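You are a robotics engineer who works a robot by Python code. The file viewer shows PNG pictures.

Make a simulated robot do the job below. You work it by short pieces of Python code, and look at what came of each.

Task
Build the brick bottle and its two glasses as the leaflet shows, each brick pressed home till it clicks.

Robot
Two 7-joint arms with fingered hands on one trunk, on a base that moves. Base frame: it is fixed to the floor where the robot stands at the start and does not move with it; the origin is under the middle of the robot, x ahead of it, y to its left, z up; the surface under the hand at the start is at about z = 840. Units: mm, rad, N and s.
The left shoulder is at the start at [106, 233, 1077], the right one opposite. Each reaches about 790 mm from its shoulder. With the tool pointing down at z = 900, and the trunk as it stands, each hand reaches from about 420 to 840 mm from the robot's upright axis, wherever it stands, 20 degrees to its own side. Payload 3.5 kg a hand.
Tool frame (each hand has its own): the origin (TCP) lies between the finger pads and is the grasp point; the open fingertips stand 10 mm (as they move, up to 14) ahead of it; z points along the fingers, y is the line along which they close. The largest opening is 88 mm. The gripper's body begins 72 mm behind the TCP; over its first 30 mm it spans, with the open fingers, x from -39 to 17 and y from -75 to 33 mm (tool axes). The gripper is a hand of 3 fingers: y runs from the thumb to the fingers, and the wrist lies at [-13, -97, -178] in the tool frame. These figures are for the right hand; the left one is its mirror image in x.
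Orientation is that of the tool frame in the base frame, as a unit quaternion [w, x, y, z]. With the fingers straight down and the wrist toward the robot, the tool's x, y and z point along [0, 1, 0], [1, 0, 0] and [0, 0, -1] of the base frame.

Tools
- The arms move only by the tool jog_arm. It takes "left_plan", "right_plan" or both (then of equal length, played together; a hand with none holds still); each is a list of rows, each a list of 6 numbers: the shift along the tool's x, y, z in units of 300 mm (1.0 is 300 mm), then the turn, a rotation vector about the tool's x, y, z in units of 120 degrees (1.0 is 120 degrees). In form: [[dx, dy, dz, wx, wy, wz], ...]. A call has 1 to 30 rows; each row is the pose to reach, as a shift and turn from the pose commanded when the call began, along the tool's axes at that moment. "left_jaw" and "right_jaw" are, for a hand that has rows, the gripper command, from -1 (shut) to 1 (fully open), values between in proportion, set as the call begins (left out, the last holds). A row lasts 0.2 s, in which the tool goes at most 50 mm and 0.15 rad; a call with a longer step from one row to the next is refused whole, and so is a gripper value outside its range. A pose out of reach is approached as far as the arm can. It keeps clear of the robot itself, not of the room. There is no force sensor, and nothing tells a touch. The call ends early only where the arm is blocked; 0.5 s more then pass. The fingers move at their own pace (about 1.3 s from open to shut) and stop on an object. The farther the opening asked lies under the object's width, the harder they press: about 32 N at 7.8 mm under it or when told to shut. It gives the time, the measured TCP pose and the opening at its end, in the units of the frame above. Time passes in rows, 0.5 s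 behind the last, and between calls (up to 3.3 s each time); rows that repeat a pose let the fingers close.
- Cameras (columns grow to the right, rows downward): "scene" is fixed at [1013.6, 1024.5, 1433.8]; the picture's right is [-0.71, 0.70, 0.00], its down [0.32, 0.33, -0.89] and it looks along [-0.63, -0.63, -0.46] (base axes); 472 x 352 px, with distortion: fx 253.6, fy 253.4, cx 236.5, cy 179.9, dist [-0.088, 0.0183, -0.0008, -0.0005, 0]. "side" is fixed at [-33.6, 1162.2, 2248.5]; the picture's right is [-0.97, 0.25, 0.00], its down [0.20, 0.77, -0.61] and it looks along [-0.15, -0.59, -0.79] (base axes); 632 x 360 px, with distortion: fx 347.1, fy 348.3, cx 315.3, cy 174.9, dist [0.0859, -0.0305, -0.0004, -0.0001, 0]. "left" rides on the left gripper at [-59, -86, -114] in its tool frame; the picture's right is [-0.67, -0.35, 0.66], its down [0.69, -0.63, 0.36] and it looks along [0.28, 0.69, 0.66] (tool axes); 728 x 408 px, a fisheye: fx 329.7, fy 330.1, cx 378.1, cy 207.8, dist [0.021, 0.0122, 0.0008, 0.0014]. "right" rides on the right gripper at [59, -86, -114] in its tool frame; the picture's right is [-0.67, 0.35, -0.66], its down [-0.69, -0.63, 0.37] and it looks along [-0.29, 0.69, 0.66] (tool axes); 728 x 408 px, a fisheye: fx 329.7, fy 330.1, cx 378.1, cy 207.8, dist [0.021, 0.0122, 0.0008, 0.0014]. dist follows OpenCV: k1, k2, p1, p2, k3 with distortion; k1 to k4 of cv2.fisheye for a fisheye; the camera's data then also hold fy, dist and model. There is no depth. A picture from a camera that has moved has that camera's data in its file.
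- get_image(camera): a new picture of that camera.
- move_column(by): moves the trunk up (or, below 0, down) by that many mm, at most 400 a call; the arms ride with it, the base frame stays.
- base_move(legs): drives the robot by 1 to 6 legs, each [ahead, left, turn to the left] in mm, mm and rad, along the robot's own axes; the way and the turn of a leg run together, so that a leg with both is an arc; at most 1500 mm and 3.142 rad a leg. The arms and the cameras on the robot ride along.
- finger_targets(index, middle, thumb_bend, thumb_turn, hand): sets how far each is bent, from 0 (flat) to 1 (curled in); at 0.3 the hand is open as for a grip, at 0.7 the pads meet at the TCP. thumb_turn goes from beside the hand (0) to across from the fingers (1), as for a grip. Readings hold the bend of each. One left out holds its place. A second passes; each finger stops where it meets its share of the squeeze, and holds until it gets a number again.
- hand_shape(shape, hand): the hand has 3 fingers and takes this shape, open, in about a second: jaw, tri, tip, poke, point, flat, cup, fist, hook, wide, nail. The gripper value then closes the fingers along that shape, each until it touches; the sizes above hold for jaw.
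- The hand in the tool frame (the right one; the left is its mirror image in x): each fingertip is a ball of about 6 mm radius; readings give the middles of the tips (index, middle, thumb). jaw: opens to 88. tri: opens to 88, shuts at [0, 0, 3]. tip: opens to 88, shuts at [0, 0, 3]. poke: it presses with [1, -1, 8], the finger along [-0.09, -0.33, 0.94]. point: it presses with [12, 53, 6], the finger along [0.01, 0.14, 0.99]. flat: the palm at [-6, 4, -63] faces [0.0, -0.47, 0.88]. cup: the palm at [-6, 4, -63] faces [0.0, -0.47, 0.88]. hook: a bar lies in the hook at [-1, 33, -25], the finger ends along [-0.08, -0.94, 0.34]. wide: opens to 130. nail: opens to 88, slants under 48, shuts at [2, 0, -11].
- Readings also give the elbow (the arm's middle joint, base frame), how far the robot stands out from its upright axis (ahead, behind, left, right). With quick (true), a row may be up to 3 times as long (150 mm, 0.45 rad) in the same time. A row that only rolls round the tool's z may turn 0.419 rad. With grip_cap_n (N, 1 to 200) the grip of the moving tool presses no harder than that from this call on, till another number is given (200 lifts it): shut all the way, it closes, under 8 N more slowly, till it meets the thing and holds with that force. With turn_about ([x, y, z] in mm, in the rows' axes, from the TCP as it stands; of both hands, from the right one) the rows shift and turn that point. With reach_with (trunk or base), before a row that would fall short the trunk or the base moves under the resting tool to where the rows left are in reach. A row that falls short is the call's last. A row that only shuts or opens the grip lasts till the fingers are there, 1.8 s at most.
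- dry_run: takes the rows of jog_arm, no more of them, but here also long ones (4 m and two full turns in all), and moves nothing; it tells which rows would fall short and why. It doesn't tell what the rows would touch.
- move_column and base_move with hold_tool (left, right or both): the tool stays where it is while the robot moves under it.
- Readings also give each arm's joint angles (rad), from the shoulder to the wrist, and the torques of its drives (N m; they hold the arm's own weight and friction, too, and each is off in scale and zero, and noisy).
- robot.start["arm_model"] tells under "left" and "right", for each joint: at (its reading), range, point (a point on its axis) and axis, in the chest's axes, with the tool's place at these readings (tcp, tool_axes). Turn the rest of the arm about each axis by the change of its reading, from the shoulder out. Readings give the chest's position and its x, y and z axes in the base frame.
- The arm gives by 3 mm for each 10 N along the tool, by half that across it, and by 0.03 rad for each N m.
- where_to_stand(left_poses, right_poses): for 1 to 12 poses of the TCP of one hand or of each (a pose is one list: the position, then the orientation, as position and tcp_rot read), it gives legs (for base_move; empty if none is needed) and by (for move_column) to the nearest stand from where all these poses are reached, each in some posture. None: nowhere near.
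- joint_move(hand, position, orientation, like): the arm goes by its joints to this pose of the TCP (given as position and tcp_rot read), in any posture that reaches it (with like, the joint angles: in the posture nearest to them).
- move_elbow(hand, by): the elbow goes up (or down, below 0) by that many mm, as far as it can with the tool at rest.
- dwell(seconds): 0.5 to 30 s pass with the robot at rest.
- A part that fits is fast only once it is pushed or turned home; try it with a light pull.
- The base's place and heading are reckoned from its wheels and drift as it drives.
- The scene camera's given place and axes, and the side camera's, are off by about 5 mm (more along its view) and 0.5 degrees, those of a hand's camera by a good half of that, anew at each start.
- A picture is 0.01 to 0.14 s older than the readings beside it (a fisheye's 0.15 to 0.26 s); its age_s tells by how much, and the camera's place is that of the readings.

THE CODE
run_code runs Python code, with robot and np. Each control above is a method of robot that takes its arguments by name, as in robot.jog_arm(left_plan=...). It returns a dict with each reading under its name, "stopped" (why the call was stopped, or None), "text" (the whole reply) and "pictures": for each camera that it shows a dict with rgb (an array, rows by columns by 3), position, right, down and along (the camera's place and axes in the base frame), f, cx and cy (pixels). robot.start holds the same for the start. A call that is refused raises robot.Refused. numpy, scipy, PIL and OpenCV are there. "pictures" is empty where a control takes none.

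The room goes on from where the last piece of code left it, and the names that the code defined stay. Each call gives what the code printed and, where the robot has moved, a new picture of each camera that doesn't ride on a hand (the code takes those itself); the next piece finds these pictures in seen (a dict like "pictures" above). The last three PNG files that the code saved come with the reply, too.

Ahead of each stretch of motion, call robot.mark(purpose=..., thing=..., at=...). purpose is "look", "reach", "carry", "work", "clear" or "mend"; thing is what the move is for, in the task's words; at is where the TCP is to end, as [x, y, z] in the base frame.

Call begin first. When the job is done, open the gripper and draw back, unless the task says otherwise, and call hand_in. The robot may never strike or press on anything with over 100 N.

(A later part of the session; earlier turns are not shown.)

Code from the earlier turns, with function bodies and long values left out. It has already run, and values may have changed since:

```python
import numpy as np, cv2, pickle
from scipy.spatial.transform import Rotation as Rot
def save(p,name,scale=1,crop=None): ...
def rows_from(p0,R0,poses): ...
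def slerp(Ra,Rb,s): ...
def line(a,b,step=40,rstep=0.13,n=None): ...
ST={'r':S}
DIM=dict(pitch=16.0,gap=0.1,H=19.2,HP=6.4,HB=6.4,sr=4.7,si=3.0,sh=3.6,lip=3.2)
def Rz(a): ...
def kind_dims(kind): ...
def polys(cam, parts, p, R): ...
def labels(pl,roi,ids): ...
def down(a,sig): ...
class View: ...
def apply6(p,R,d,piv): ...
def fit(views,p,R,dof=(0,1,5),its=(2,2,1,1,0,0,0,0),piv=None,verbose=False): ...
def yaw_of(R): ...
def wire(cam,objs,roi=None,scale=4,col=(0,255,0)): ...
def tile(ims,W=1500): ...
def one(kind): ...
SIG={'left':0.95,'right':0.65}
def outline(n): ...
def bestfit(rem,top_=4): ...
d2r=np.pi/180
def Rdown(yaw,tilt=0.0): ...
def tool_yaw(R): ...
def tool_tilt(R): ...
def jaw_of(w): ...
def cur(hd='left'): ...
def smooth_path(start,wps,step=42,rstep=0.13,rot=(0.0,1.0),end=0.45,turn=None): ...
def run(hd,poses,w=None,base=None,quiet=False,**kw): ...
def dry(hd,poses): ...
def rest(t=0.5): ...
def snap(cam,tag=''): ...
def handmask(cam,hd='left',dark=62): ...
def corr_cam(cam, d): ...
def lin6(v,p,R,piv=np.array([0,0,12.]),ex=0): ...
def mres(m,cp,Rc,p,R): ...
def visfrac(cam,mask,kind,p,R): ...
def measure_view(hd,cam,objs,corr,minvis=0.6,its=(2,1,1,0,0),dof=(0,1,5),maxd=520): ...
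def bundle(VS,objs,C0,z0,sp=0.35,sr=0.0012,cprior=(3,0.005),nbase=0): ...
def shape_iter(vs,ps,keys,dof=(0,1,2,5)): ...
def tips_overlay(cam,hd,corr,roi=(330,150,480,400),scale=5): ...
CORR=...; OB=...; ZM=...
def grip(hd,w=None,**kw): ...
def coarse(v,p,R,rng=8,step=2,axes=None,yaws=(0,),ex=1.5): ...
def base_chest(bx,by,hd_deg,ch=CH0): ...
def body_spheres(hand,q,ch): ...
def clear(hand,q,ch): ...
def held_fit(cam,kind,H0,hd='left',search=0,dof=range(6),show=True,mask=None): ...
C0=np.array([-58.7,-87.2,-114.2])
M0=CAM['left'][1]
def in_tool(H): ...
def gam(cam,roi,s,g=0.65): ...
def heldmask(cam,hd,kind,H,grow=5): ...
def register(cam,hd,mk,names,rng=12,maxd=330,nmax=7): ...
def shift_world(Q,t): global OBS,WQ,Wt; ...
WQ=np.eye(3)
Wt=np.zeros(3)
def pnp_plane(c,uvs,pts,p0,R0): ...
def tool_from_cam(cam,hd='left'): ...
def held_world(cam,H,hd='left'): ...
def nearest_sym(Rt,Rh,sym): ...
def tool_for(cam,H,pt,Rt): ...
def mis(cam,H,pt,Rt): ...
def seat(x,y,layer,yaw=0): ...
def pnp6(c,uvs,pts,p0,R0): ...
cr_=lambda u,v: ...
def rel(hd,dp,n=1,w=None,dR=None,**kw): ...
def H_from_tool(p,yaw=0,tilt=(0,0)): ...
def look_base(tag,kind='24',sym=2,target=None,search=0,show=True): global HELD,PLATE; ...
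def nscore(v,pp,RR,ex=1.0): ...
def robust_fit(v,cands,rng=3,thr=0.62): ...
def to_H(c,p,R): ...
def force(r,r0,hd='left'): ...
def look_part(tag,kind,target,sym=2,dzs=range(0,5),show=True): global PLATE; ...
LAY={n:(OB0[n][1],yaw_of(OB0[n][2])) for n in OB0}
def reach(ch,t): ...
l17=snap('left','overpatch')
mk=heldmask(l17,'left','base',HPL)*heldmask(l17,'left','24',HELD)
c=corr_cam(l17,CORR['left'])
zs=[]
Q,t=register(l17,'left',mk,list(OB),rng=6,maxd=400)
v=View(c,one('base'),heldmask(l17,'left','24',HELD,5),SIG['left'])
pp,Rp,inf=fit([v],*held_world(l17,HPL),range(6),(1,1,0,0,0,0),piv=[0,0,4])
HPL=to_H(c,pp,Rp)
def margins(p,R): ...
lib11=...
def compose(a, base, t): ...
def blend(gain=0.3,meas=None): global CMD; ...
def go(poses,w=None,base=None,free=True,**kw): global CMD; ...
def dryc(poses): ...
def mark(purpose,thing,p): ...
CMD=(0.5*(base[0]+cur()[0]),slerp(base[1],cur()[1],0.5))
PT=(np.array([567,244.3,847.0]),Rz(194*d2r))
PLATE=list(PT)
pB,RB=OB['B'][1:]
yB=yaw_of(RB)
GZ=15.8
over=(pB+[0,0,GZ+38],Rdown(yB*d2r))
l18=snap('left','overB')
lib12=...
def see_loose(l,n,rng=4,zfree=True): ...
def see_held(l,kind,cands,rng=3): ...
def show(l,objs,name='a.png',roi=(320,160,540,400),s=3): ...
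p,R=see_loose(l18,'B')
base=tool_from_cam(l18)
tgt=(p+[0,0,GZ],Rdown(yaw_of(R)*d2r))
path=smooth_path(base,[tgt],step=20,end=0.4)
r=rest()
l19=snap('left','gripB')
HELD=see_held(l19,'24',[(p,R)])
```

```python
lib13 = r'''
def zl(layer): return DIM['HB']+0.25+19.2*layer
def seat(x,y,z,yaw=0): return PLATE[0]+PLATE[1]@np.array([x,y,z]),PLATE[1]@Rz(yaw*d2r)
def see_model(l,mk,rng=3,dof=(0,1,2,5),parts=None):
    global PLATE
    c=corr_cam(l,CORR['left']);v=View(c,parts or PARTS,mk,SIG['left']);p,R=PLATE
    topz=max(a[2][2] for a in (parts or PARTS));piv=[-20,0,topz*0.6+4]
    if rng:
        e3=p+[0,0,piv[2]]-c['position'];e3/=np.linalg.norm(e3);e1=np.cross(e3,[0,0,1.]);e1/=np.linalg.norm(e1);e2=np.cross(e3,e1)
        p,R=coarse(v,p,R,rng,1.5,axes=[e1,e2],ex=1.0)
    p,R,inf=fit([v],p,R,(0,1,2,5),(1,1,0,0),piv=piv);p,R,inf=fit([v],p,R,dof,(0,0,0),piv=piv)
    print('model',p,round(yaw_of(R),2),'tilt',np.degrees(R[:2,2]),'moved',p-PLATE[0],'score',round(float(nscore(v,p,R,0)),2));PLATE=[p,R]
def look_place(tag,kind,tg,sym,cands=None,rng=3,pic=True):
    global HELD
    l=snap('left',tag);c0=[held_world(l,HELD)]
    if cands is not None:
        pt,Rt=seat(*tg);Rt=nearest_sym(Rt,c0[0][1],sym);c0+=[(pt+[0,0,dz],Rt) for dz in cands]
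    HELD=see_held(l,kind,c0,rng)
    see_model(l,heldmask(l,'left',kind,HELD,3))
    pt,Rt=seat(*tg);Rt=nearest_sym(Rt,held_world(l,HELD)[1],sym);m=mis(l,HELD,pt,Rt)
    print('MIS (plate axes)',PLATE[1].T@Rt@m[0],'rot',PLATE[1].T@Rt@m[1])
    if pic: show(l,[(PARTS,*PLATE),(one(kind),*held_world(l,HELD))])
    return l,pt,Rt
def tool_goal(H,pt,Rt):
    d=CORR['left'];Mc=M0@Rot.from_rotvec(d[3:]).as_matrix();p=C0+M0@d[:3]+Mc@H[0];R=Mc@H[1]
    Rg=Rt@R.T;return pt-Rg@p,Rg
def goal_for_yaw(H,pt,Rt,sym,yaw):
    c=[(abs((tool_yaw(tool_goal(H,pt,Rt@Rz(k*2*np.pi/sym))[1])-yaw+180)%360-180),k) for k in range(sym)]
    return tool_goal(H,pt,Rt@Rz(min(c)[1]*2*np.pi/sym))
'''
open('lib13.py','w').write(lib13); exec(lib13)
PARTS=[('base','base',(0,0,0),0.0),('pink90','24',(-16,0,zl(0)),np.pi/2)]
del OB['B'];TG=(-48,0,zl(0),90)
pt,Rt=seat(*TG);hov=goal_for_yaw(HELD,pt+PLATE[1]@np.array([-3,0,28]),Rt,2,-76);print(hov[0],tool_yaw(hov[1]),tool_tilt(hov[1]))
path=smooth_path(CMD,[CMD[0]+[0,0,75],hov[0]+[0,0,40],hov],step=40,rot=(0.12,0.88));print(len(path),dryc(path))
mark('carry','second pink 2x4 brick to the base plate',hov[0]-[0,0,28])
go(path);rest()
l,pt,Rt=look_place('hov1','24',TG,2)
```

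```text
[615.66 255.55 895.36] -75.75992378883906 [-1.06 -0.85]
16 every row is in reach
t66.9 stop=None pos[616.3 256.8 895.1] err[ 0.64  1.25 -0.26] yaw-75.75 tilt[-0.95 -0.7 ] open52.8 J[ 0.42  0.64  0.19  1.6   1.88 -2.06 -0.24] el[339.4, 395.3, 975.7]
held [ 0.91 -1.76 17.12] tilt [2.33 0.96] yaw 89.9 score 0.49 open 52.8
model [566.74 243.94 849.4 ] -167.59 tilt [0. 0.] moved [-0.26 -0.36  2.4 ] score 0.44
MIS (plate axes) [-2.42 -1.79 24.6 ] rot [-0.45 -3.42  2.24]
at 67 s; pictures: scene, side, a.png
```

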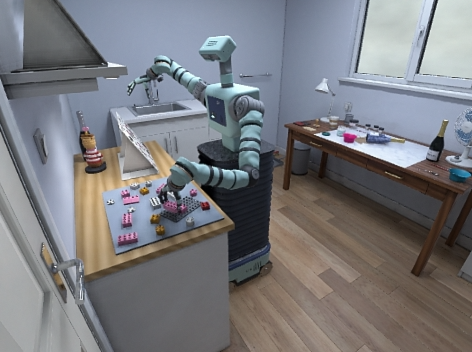

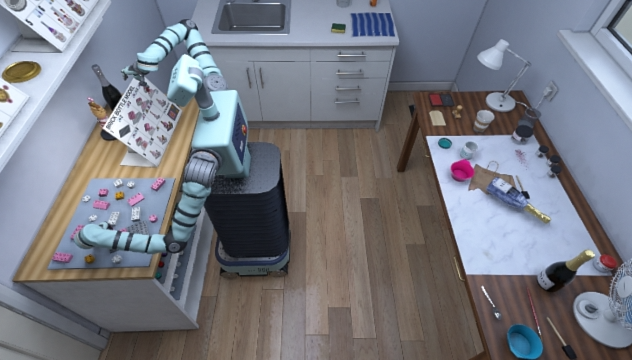

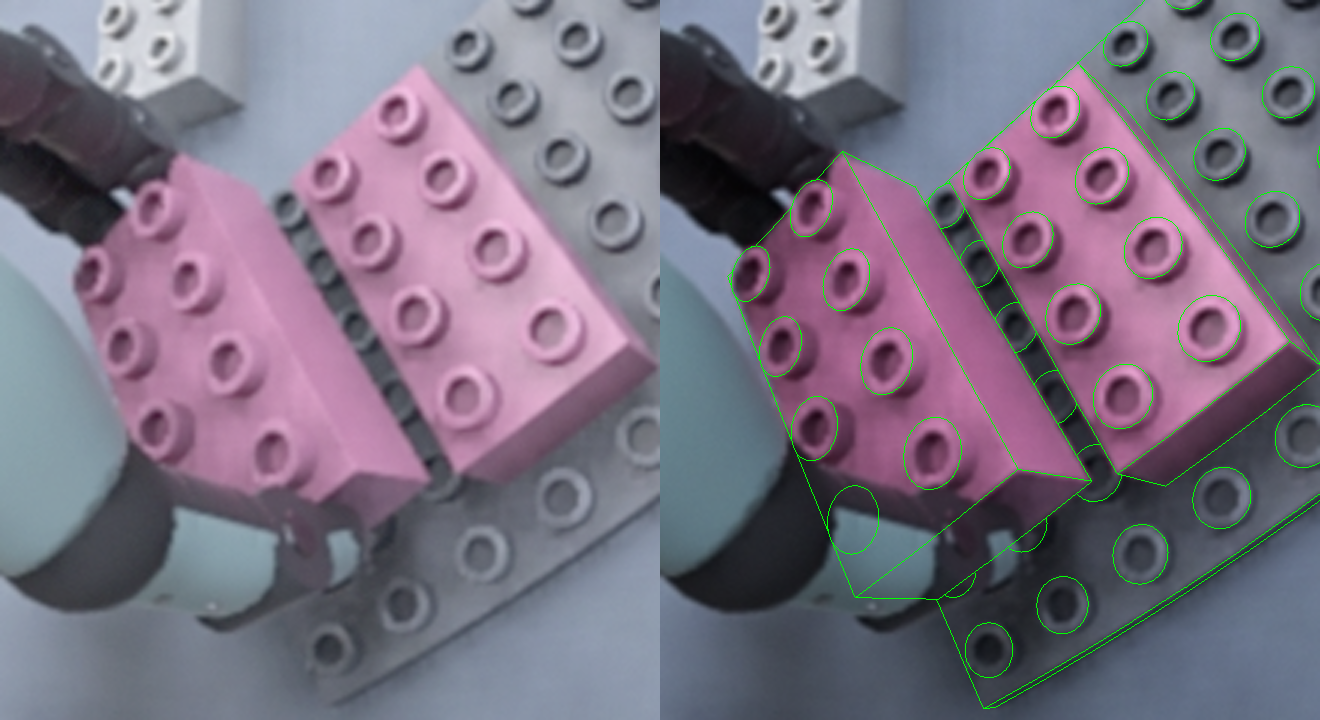

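```python
def approach(l,pt,Rt,steps):
    base=tool_from_cam(l)
    return [tool_for(l,HELD,pt+PLATE[1]@np.array(s,float),Rt) for s in steps],base
path,base=approach(l,pt,Rt,[(-2.2,0,20),(-1.5,0,11),(-1.0,0,6)])
go(path,base=base);rest()
l,pt,Rt=look_place('hov2','24',TG,2);r0=ST['r']
```

```text
t68.3 stop=None pos[612.7 253.2 875.4] err[-0.63  0.52 -1.35] yaw-77.84 tilt[ 1.92 -0.72] open52.8 J[ 0.39  0.58  0.2   1.61  1.81 -2.02 -0.36] el[330.6, 389.6, 960.6]
held [ 1.29 -1.22 17.72] tilt [2.14 0.68] yaw 89.9 score 0.62 open 52.8
model [567.01 244.05 849.18] -167.47 tilt [0. 0.] moved [ 0.27  0.11 -0.22] score 0.41
MIS (plate axes) [-0.52  1.74  5.49] rot [ 0.44 -0.34 -0.09]
at 69 s; pictures: scene, side, a.png
```

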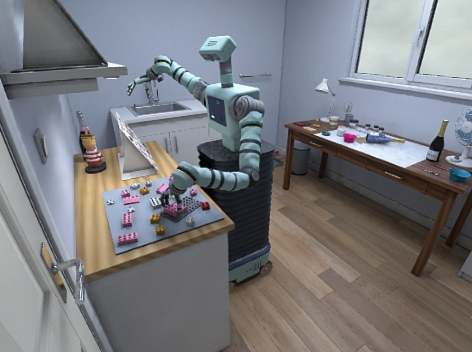

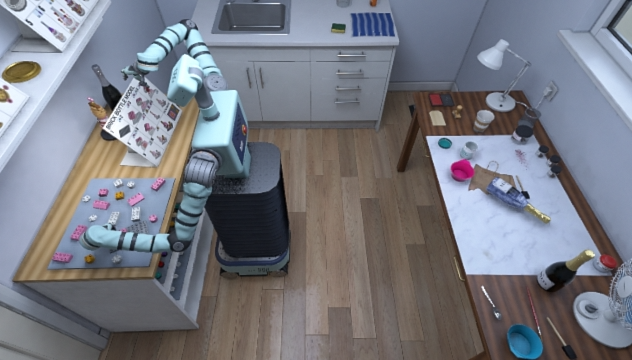

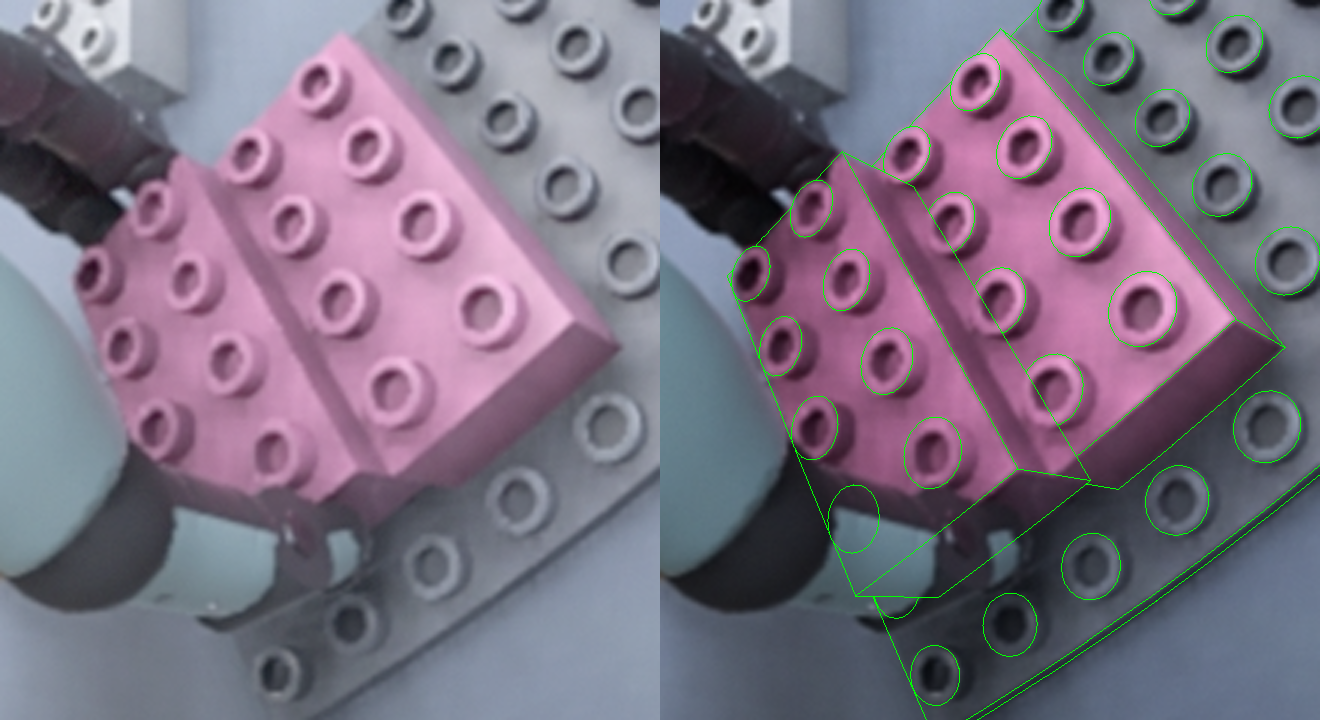

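```python
lib14 = r'''
def occl_mask(l,tg):
    c=corr_cam(l,CORR['left']);eye=PLATE[1].T@(c['position']-PLATE[0]);m=np.zeros((408,728),np.uint8)
    for a in PARTS[1:]:
        if a[2][2]<tg[2]-8: continue
        d=np.array(a[2][:2])-tg[:2]
        nx,ny,_=kind_dims(a[1]);ex=np.abs(Rz(a[3])[:2,:2]@[nx*8,ny*8]);k=int(np.argmax(np.abs(d)-ex))
        if (eye[k]-(a[2][k]-np.sign(d[k])*ex[k]))*np.sign(d[k])>0:
            for uv,nm in polys(c,[a],*PLATE): cv2.fillPoly(m,[np.round(uv).astype(np.int32)],1)
    return 1-cv2.dilate(m,np.ones((5,5),np.uint8))
def see_held(l,kind,cands,rng=3,extra=None):
    c=corr_cam(l,CORR['left']);mk=handmask(l) if extra is None else handmask(l)*extra;v=View(c,one(kind),mk,SIG['left'])
    p,R,inf=robust_fit(v,cands,rng);H=to_H(c,p,R);a=in_tool(H)
    print('held',a[0],'tilt',a[1],'yaw',round(a[2],1),'score',inf['score'],'open',l['read']['left_opening']);return H
def look_place(tag,kind,tg,sym,cands=None,rng=3,pic=True,l=None):
    global HELD
    l=l or snap('left',tag)
    see_model(l,heldmask(l,'left',kind,HELD,4 if cands is None else 9))
    c0=[held_world(l,HELD)]
    if cands is not None:
        pt,Rt=seat(*tg);Rt=nearest_sym(Rt,c0[0][1],sym);c0+=[(pt+[0,0,dz],Rt) for dz in cands]
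    HELD=see_held(l,kind,c0,rng,occl_mask(l,tg))
    pt,Rt=seat(*tg);Rt=nearest_sym(Rt,held_world(l,HELD)[1],sym);m=mis(l,HELD,pt,Rt)
    ST['mis']=(PLATE[1].T@Rt@m[0],PLATE[1].T@Rt@m[1])
    print('MIS (plate axes)',ST['mis'][0],'rot',ST['mis'][1])
    if pic: show(l,[(PARTS,*PLATE),(one(kind),*held_world(l,HELD))])
    return l,pt,Rt
'''
open('lib14.py','w').write(lib14); exec(lib14)
l,pt,Rt=look_place('hov2','24',TG,2,l=l)
path,base=approach(l,pt,Rt,[(-0.2,0,5.5),(-0.1,0,3.5),(0,0,1),(0,0,-2)])
mark('work','press the second pink 2x4 brick home',path[-1][0])
go(path,base=base,free=False);r=rest();print('F',force(r,r0))
l,pt,Rt=look_place('set','24',TG,2,cands=range(0,5))
```

```text
model [567.01 244.05 849.17] -167.47 tilt [0. 0.] moved [ 0. -0. -0.] score 0.41
held [ 1.06 -1.25 17.66] tilt [2.58 0.64] yaw 90.0 score 0.46 open 52.8
MIS (plate axes) [-0.28  1.71  5.54] rot [ 0.47 -0.78 -0.15]
t70.0 stop=None pos[611.7 254.  869.2] err[-0.59  0.97  0.16] yaw-77.72 tilt[2.76 0.07] open54.9 J[ 0.37  0.57  0.21  1.61  1.78 -2.   -0.38] el[324.1, 388.7, 957.1]
F [ 0.37 -1.57  4.69]
model [568.13 244.42 848.57] -167.69 tilt [0. 0.] moved [ 1.12  0.37 -0.6 ] score 0.41
held [ 1.21 -1.02 13.64] tilt [2.77 0.61] yaw 90.3 score 0.47 open 54.8
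MIS (plate axes) [0.04 0.24 3.07] rot [-0.07 -0.11 -0.28]
at 70 s; pictures: scene, side, a.png
```

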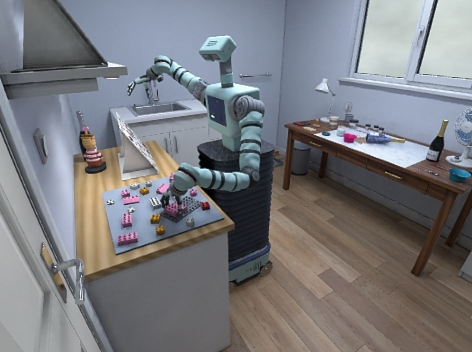

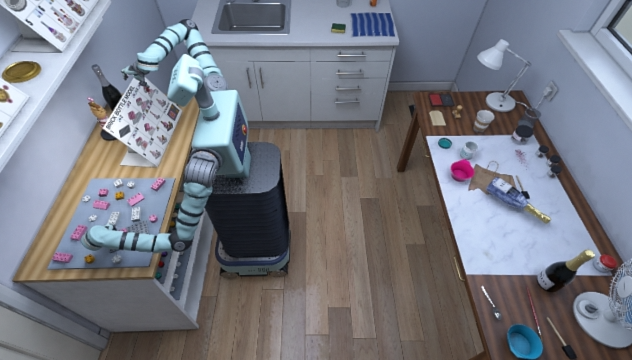

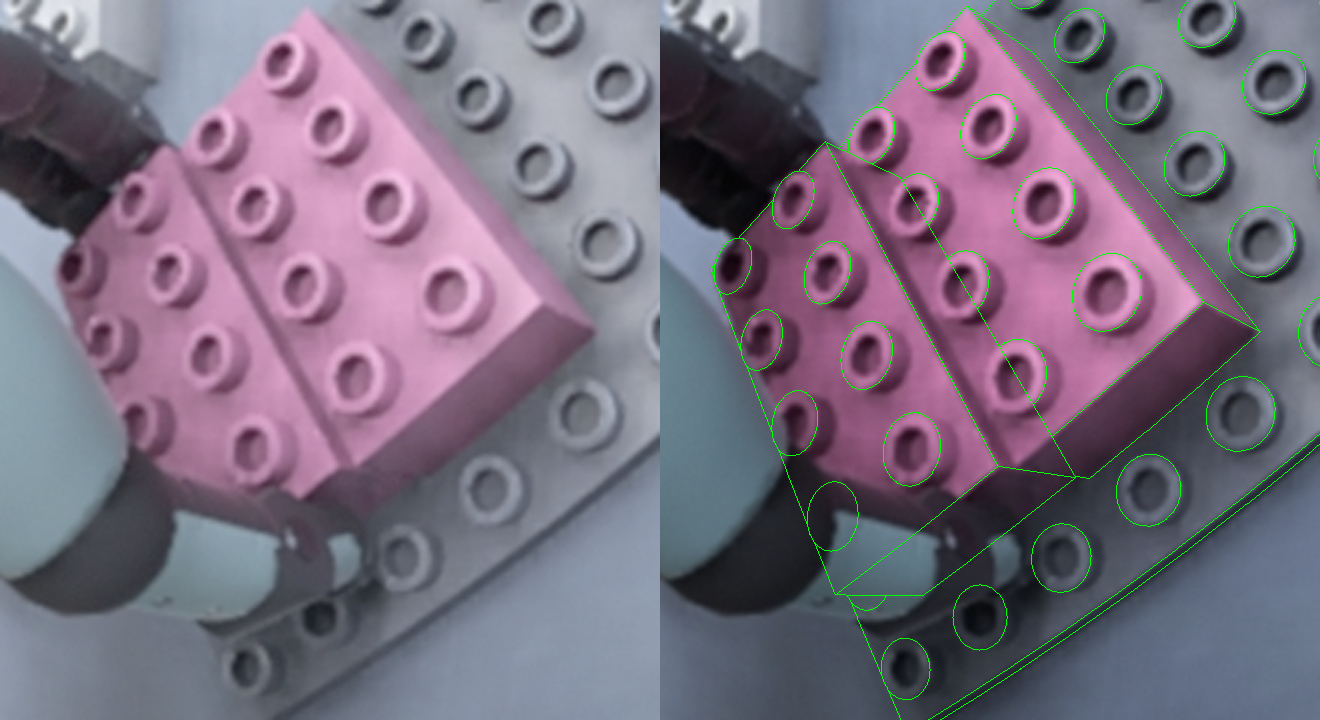

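```python
lib15 = r'''
def press(l,tg,kind,wopen,over=15,off=(0,0),yaw=None,wpress=0,Htop=19.2,contact=11.3):
    # release, rise, close above the part, press; rows relative to the last picture's pose
    pt,Rt=seat(*tg);base=tool_from_cam(l);base=(base[0]+[0,0,ST.get('sag',0)],base[1])
    Rv=Rdown((tool_yaw(base[1]) if yaw is None else yaw)*d2r)
    c=pt+PLATE[1]@np.array([off[0],off[1],0])-Rv@np.array([1.5,-0.8,0])
    zc=pt[2]+3+Htop+contact
    up=(np.array([c[0],c[1],zc+7]),Rv)
    rise=[(base[0]+[0,0,1.5],base[1]),(base[0]+[0,0,10],base[1]),(np.array([*(0.5*(base[0]+up[0]))[:2],max(up[0][2]-5,base[0][2]+12)]),slerp(base[1],Rv,0.5)),up]
    go(rise,w=wopen,base=base,free=False);r0=ST['r']
    n=max(1,int(np.ceil((wopen-wpress)/68/0.2))-1)
    rows=[up]*n+[(np.array([c[0],c[1],z]),Rv) for z in (zc+3,zc-1,zc-over*0.45,zc-over*0.8,zc-over,zc-over)]
    r=go(rows,w=wpress,base=up,free=False);ST['r0']=r0;ST['pressed']=rows[-1]
    print('F',force(r,r0),'tips',r['left_fingertips'])
    return r
def check_part(tag,kind,tg,dzs=(0,1.5,3),pic=True,l=None):
    l=l or snap('left',tag);c=corr_cam(l,CORR['left']);pt,Rt=seat(*tg)
    see_model(l,heldmask(l,'left',kind,to_H(c,pt+[0,0,1.5],Rt),8))
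    pt,Rt=seat(*tg);H=see_held(l,kind,[(pt+[0,0,dz],Rt) for dz in dzs],1.5,occl_mask(l,tg));m=mis(l,H,pt,Rt)
    ST['mis']=(PLATE[1].T@Rt@m[0],PLATE[1].T@Rt@m[1]);print('SEAT',ST['mis'][0],'rot',ST['mis'][1])
    if pic: show(l,[(PARTS,*PLATE),(one(kind),*held_world(l,H))])
    return l
'''
open('lib15.py','w').write(lib15); exec(lib15)
ST['sag']=-1.0
r=press(l,TG,'24',74,over=14,wpress=20)
l=check_part('pressed','24',TG)
```

```text
t71.7 stop=None pos[612.8 254.9 892.7] err[-0.93  1.35 -0.62] yaw-77.83 tilt[ 0.47 -0.07] open72.8 J[ 0.41  0.63  0.19  1.62  1.87 -2.07 -0.27] el[335.4, 395.8, 970.9]
t74.6 stop=None pos[612.9 254.9 881.4] err[-0.83  1.35  9.08] yaw-77.83 tilt[ 0.47 -0.07] open21.2 J[ 0.41  0.6   0.19  1.58  1.84 -2.05 -0.32] el[333.1, 389.4, 970.5]
F [-0.98  0.59 22.85] tips [[-4.8, 12.2, 2.8], [8.6, 14.1, 2.6], [0.5, -15.6, 1.3]]
model [568.05 243.83 848.94] -167.62 tilt [0. 0.] moved [-0.08 -0.59  0.36] score 0.43
held [ 1.33 -1.03 29.07] tilt [ 0.   -0.09] yaw 90.1 score 0.69 open 21.2
SEAT [0.37 0.21 0.17] rot [ 0.25  0.37 -0.13]
at 75 s; pictures: scene, side, a.png
```

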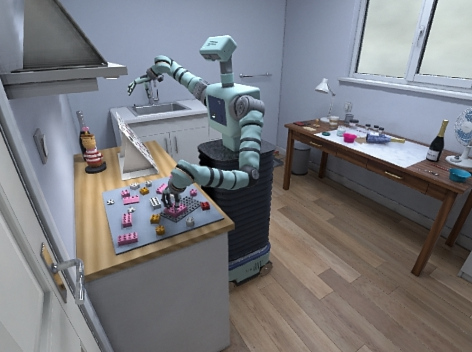

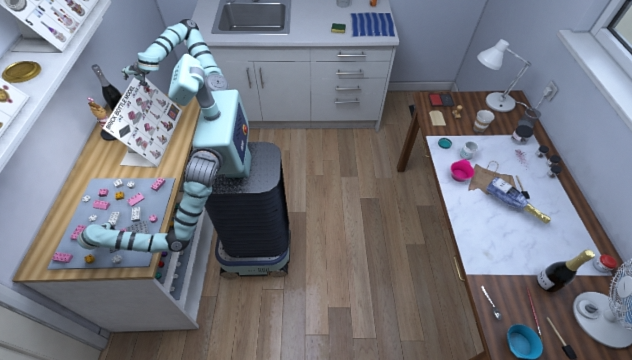

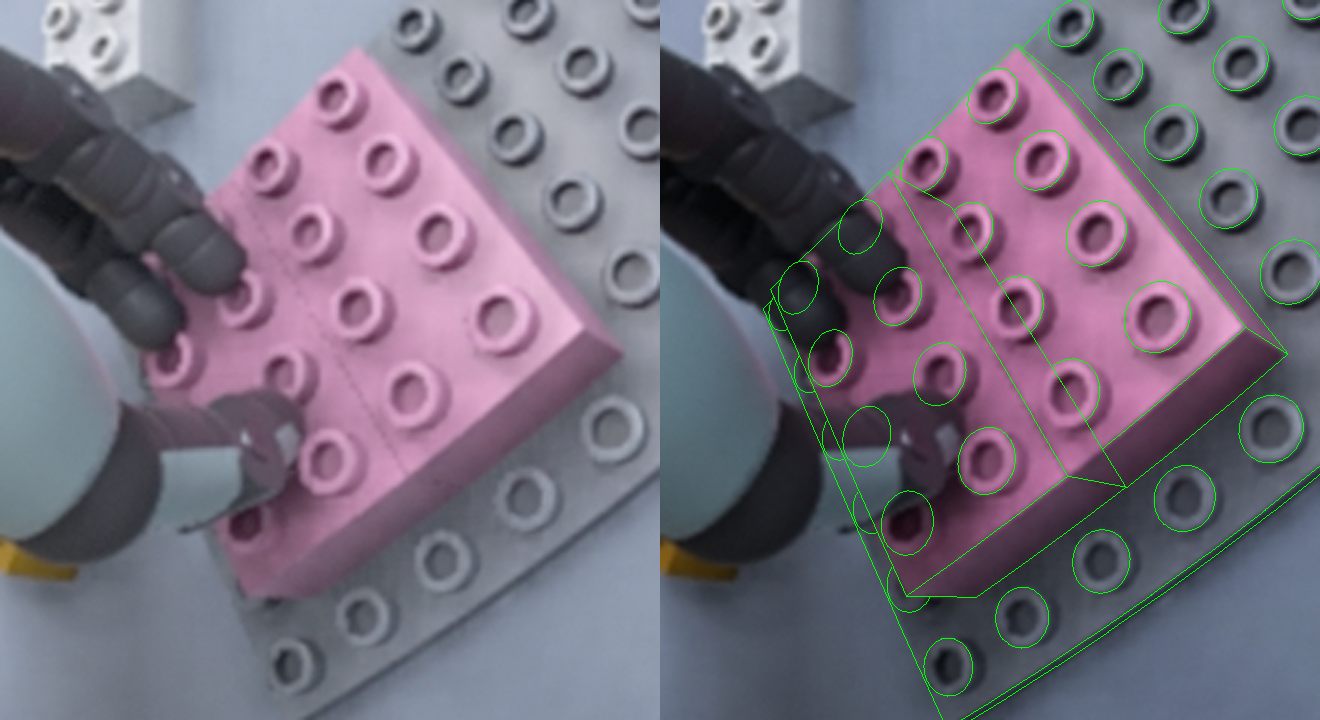

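```python
lib16 = r'''
def to_brick(n,yaw,w,thing,zsafe,hover=36,via=None,turn=None,gz=None):
    p,R=OB[n][1:];gz=GZ if gz is None else gz
    over=(p+[0,0,gz+hover],Rdown(yaw*d2r));c0=CMD
    z1=cur()[0][2]+9
    lift=line(c0,(np.array([c0[0][0],c0[0][1],z1]),c0[1]),n=2)
    zs=max(zsafe,z1+12)
    wps=[np.array([c0[0][0],c0[0][1],zs+8])]+(via or [])
    if zs>over[0][2]+25: wps.append(np.array([over[0][0],over[0][1],zs+8]))
    path=smooth_path(lift[-1],wps+[over],step=42,rot=(0.08,0.88),turn=turn)
    d=dryc(lift+path);print(len(path),d)
    if d!='every row is in reach': return None
    mark('reach',thing,p+[0,0,gz])
    go(lift,free=False,quiet=True);go(path,w=w);rest()
    return snap('left','over'+n)
def take(l,n,yaw,wgrip,gz=None,dx=0.0,yaw_from_brick=True,zfree=True):
    global HELD
    gz=GZ if gz is None else gz
    p,R=see_loose(l,n,zfree=zfree);base=tool_from_cam(l)
    y=yaw+((yaw_of(R)-yaw+45)%90-45) if yaw_from_brick else yaw
    Rg=Rdown(y*d2r);tgt=(p+[0,0,gz]-Rg@np.array([1.3+dx,-0.8,0]),Rg)
    go(smooth_path(base,[tgt],step=20,end=0.4),base=base)
    r=grip('left',w=wgrip);r=rest()
    l=snap('left','grip'+n);kind=OB[n][0][0][1];HELD=see_held(l,kind,[(p,R)]);show(l,[(one(kind),*held_world(l,HELD))],'b.png');del OB[n]
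    return l
def carry(tg,sym,yaw,thing,zsafe,hover=28,off=(0,0),via=None,turn=None):
    pt,Rt=seat(*tg);hov=goal_for_yaw(HELD,pt+PLATE[1]@np.array([off[0],off[1],hover]),Rt,sym,yaw)
    zs=max(zsafe,hov[0][2]+15)
    path=smooth_path(CMD,[np.array([CMD[0][0],CMD[0][1],zs+12])]+(via or [])+[np.array([hov[0][0],hov[0][1],zs+8]),hov],step=42,rot=(0.12,0.88),turn=turn)
    d=dryc(path);print(len(path),d,'goal',hov[0],round(tool_yaw(hov[1]),1),tool_tilt(hov[1]))
    if d!='every row is in reach': return False
    mark('carry',thing,hov[0]-[0,0,hover]);go(path);rest();return True
'''
open('lib16.py','w').write(lib16); exec(lib16)
PARTS.append(('pink90','24',(-48,0,zl(0)),np.pi/2));GZ=16.5
l=to_brick('A',-38.6,48,'pink 2x4 brick for step 3',905)
if l: save(l,'l.png',2)
```

```text
9 every row is in reach
t78.3 stop=None pos[454.1  -6.  896.6] err[ 2.88  1.76 -3.18] yaw-38.46 tilt[-0.1   0.21] open46.5 J[ 0.35  0.21 -0.59  2.26  0.84 -2.11  1.09] el[284.7, 269.8, 907.8]
at 79 s; pictures: scene, side, l.png
```

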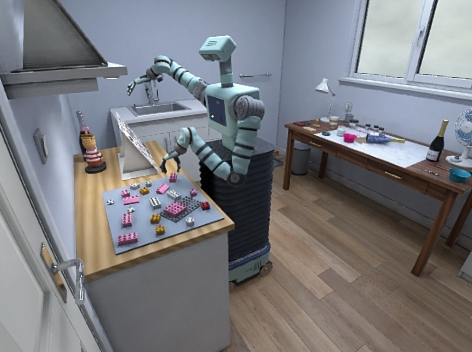

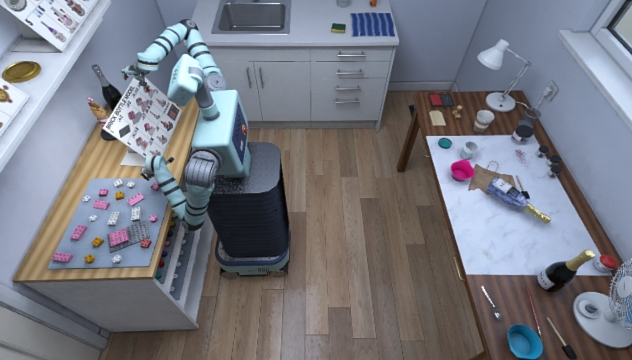

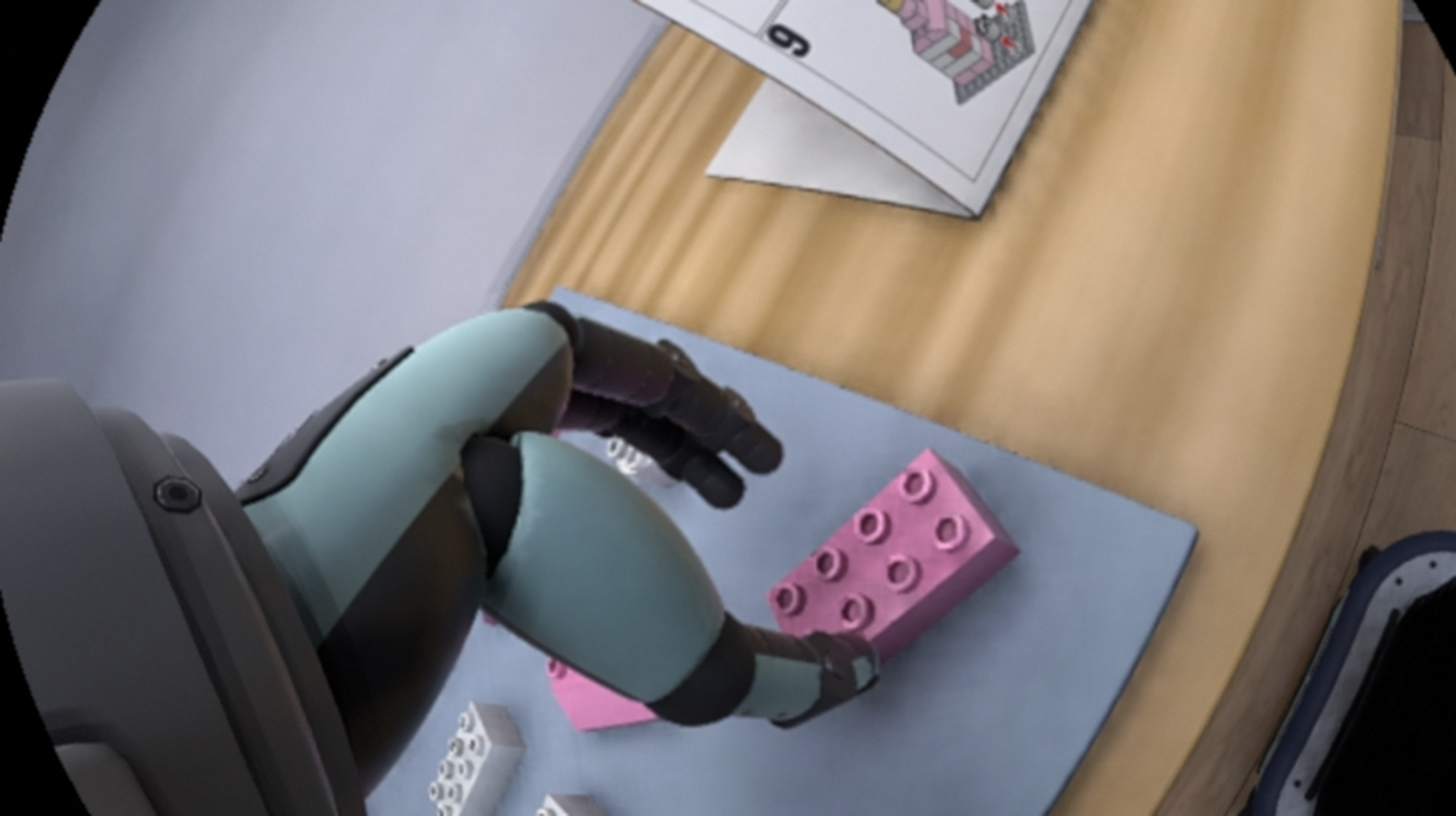

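```python
l=take(l,'A',-38.6,23)
TG=(-32,16,zl(1),0)
if carry(TG,2,-77.6,'pink 2x4 brick, step 3',925,hover=11):
    l,pt,Rt=look_place('hov','24',TG,2);r0=ST['r']
```

```text
A seen at [450.36  -8.43 847.96] 51.2 diff [-0.86 -0.67  0.68] score 0.41
t79.9 stop=None pos[447.9 -11.9 863.8] err[-2.27 -1.95 -0.66] yaw-38.92 tilt[-0.1   0.21] open46.5 J[ 0.31  0.26 -0.67  2.2   0.72 -1.93  1.05] el[277.5, 287.1, 905.7]
t 81.0 open 26.0 tips [[-5.3, 18.7, 2.7], [9.6, 18.8, 3.0], [-0.2, -18.4, 1.7]] bend [0.59, 0.59, 0.58, 1.0] pos [447.7, -13.1, 864.5] None
held [ 3.37 -0.75 16.89] tilt [-0.07  2.24] yaw 0.2 score 0.45 open 20.9
10 every row is in reach goal [599.49 234.24 900.3 ] -77.4 [ 0.41 -2.2 ]
t84.6 stop=None pos[600.1 232.6 900.7] err[ 0.61 -1.64  0.4 ] yaw-77.48 tilt[ 0.24 -2.16] open19.6 J[ 0.38  0.63  0.15  1.7   1.88 -2.01 -0.22] el[331.9, 400.1, 968.0]
model [567.56 242.96 849.47] -167.8 tilt [0. 0.] moved [-0.49 -0.87  0.53] score 0.54
held [ 2.98 -1.33 18.21] tilt [1.09 1.12] yaw 0.9 score 0.45 open 19.6
MIS (plate axes) [0.94 2.68 9.69] rot [ 1.27 -1.22 -0.6 ]
at 85 s; pictures: scene, side, b.png, a.png
```

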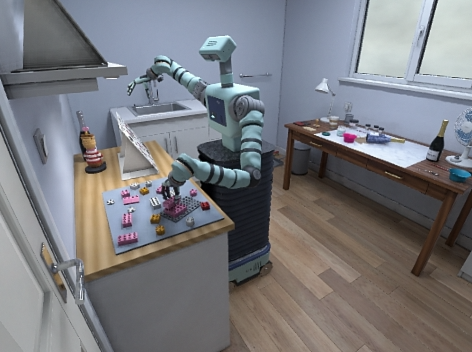

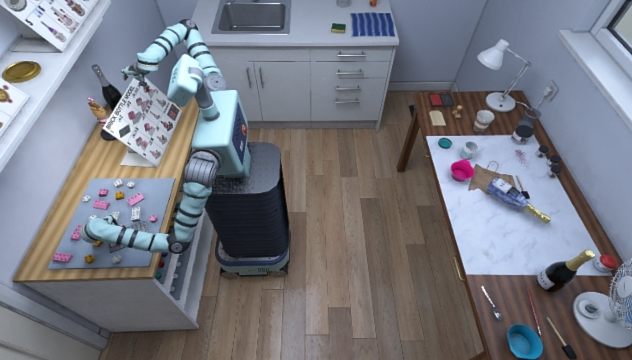

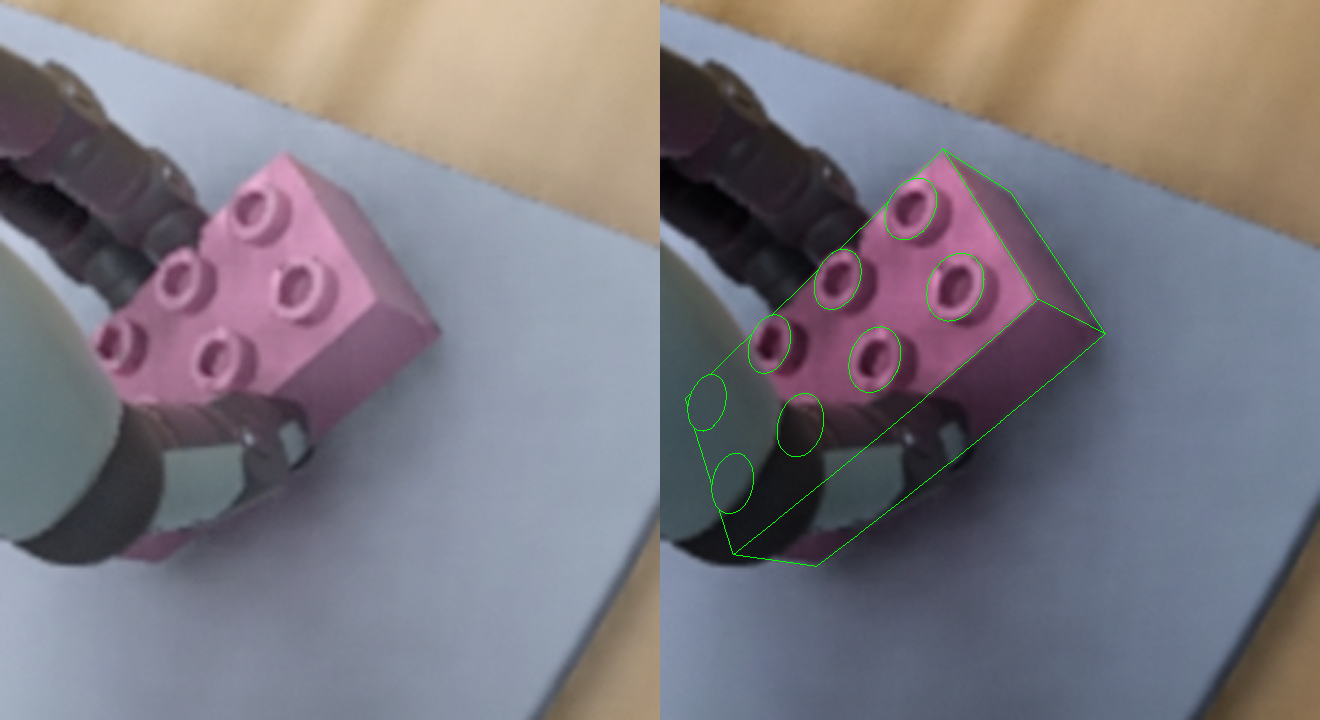

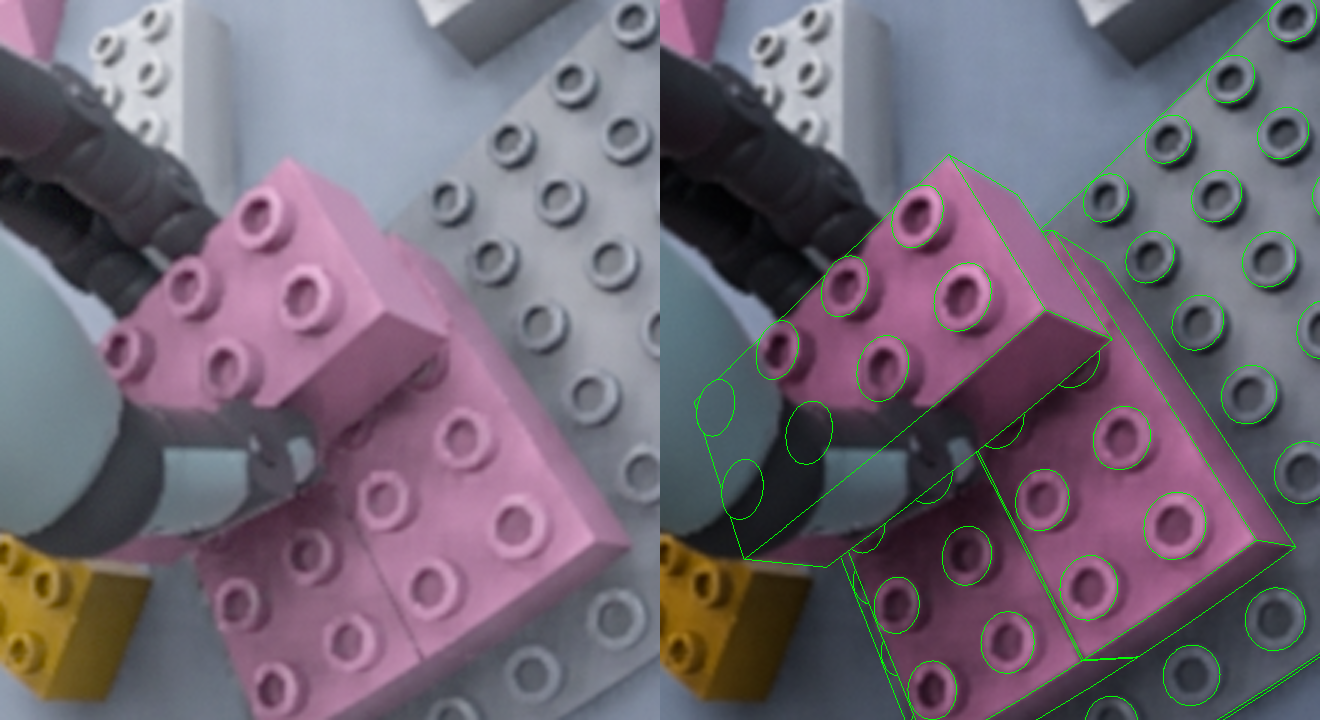

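```python
def set_down(l,pt,Rt,kind,tg,sym,steps=None):
    path,base=approach(l,pt,Rt,steps or [(0,0,7),(0,0,5.5),(0,0,3.5),(0,0,1.5)])
    r0=ST['r'];go(path,base=base,free=False);r=rest();print('F',force(r,r0))
    return look_place('set',kind,tg,sym,cands=(3,4),rng=1.5)
l,pt,Rt=set_down(l,pt,Rt,'24',TG,2)
```

```text
t86.3 stop=None pos[598.5 235.3 893.3] err[-0.7   2.92  0.71] yaw-77.16 tilt[ 1.48 -0.87] open19.3 J[ 0.36  0.6   0.17  1.72  1.83 -2.01 -0.24] el[322.6, 397.4, 963.5]
F [ 0.6  -0.13  1.74]
model [568.53 244.52 850.2 ] -167.87 tilt [0. 0.] moved [0.97 1.56 0.73] score 0.54
held [ 3.48 -0.78 16.62] tilt [1.15 0.61] yaw 0.7 score 0.43 open 19.3
MIS (plate axes) [ 0.18 -0.55  3.84] rot [0.62 0.23 0.16]
at 87 s; pictures: scene, side, a.png
```

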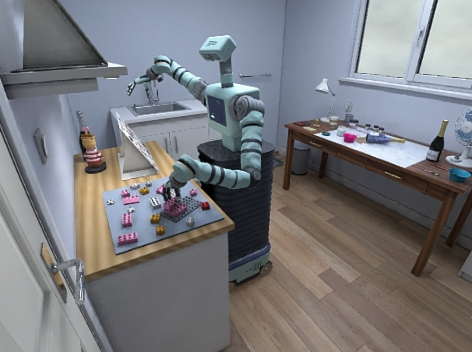

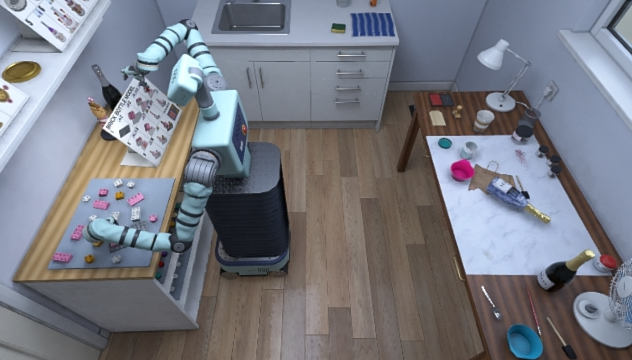

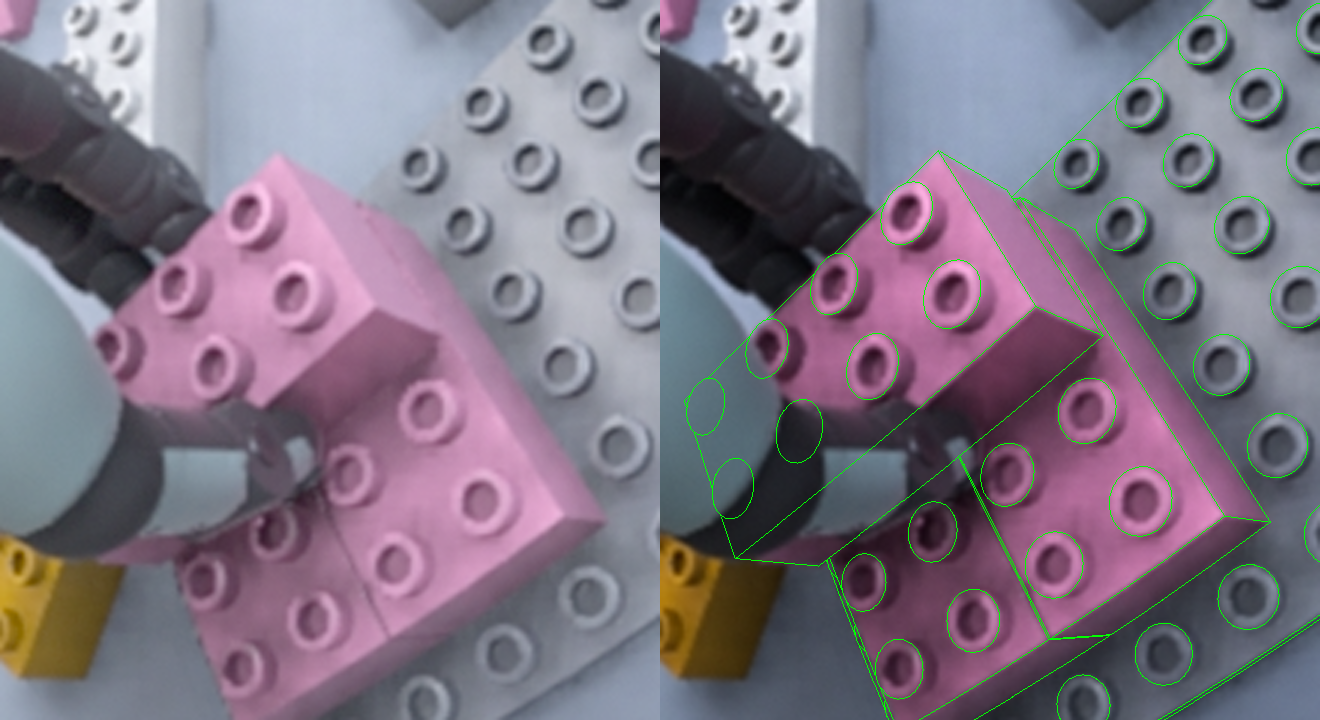

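```python
ST['sag']=-0.5
r=press(l,TG,'24',42,over=15,wpress=0)
l=check_part('pressed','24',TG)
```

```text
t88.1 stop=None pos[602.7 235.8 912.6] err[ 0.8   1.32 -1.55] yaw-77.14 tilt[-0.23 -0.03] open40.7 J[ 0.41  0.67  0.13  1.71  1.9  -2.04 -0.16] el[338.7, 405.7, 980.2]
t92.0 stop=None pos[600.6 235.7 901. ] err[-1.3   1.22  8.85] yaw-77.03 tilt[ 0.7  -0.04] open0.1 J[ 0.4   0.63  0.15  1.7   1.86 -2.04 -0.2 ] el[333.7, 396.9, 969.8]
F [ 4.82  5.18 24.65] tips [[-4.6, -0.9, 1.9], [8.5, -2.4, 2.4], [1.5, -0.8, 1.2]]
model [569.02 244.77 848.14] -167.5 tilt [0. 0.] moved [ 0.49  0.26 -2.06] score 0.56
held [ 1.51 -2.33 28.6 ] tilt [0.83 3.61] yaw -179.1 score 0.71 open 0.1
SEAT [ 0.33 -0.29  1.32] rot [-3.41 -0.31 -0.29]
at 92 s; pictures: scene, side, a.png
```

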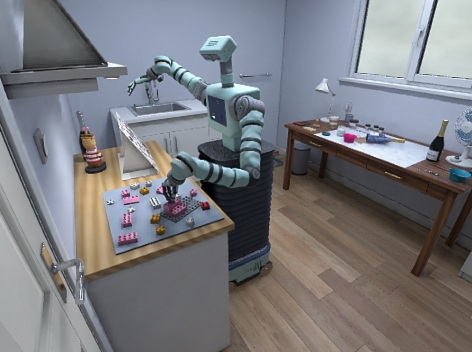

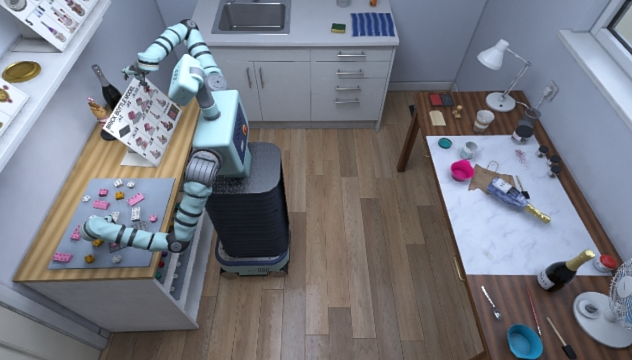

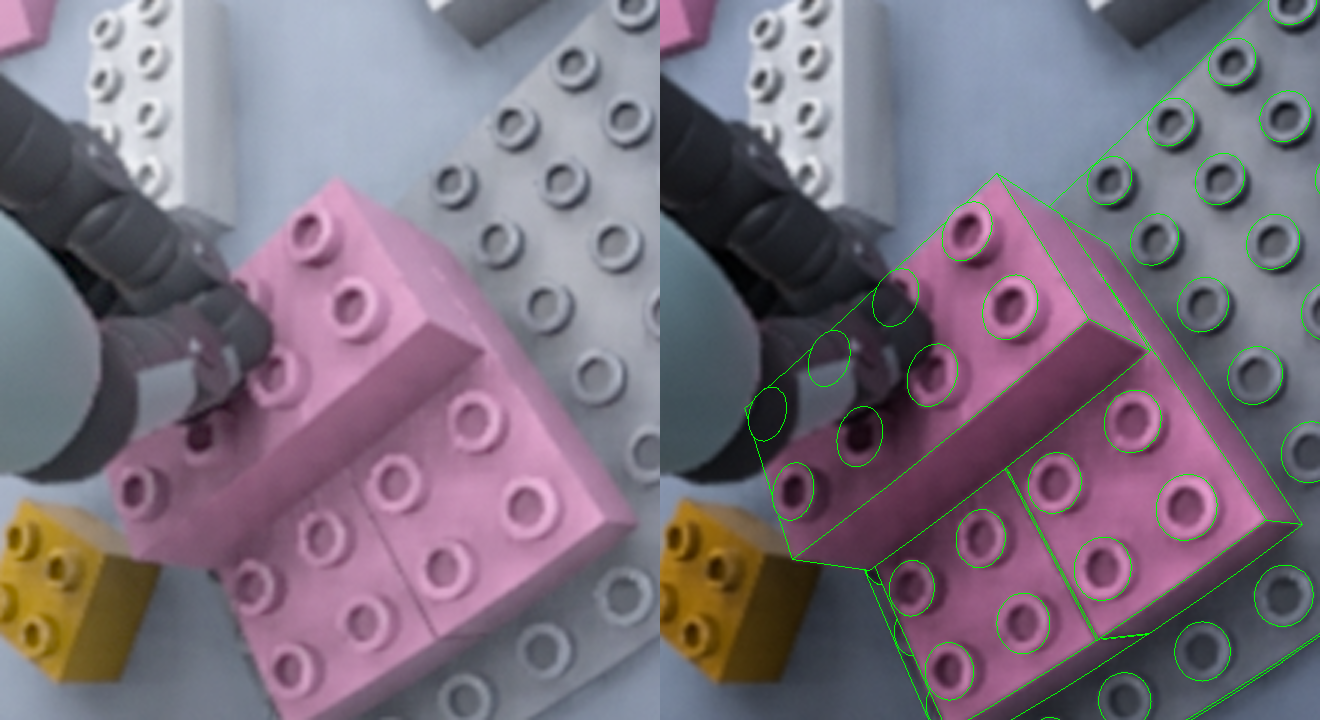

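```python
def more(dz,dxy=(0,0)):
    t=(CMD[0]+PLATE[1]@np.array([dxy[0],dxy[1],-dz]),CMD[1]);go(line(CMD,t,n=2),free=False);r=rest();print('F',force(r,ST['r0']),r['left_fingertips'])
more(4)
l=check_part('pressed','24',TG)
```

```text
t92.9 stop=None pos[600.8 234.9 902. ] err[-1.63 -0.85 15.24] yaw-77.26 tilt[ 0.58 -0.05] open0.1 J[ 0.4   0.63  0.14  1.69  1.86 -2.03 -0.21] el[335.2, 394.7, 969.6]
F [ 0.64  5.74 34.7 ] [[-3.9, -2.0, 1.4], [9.3, -2.0, 1.6], [2.0, 0.1, 1.5]]
model [569.34 245.62 849.36] -167.58 tilt [0. 0.] moved [0.32 0.84 1.21] score 0.55
held [ 2.73 -2.29 28.83] tilt [0.75 0.68] yaw -179.4 score 0.71 open 0.1
SEAT [ 0.17 -0.26  0.36] rot [-0.38  0.03  0.  ]
at 93 s; pictures: scene, side, a.png
```

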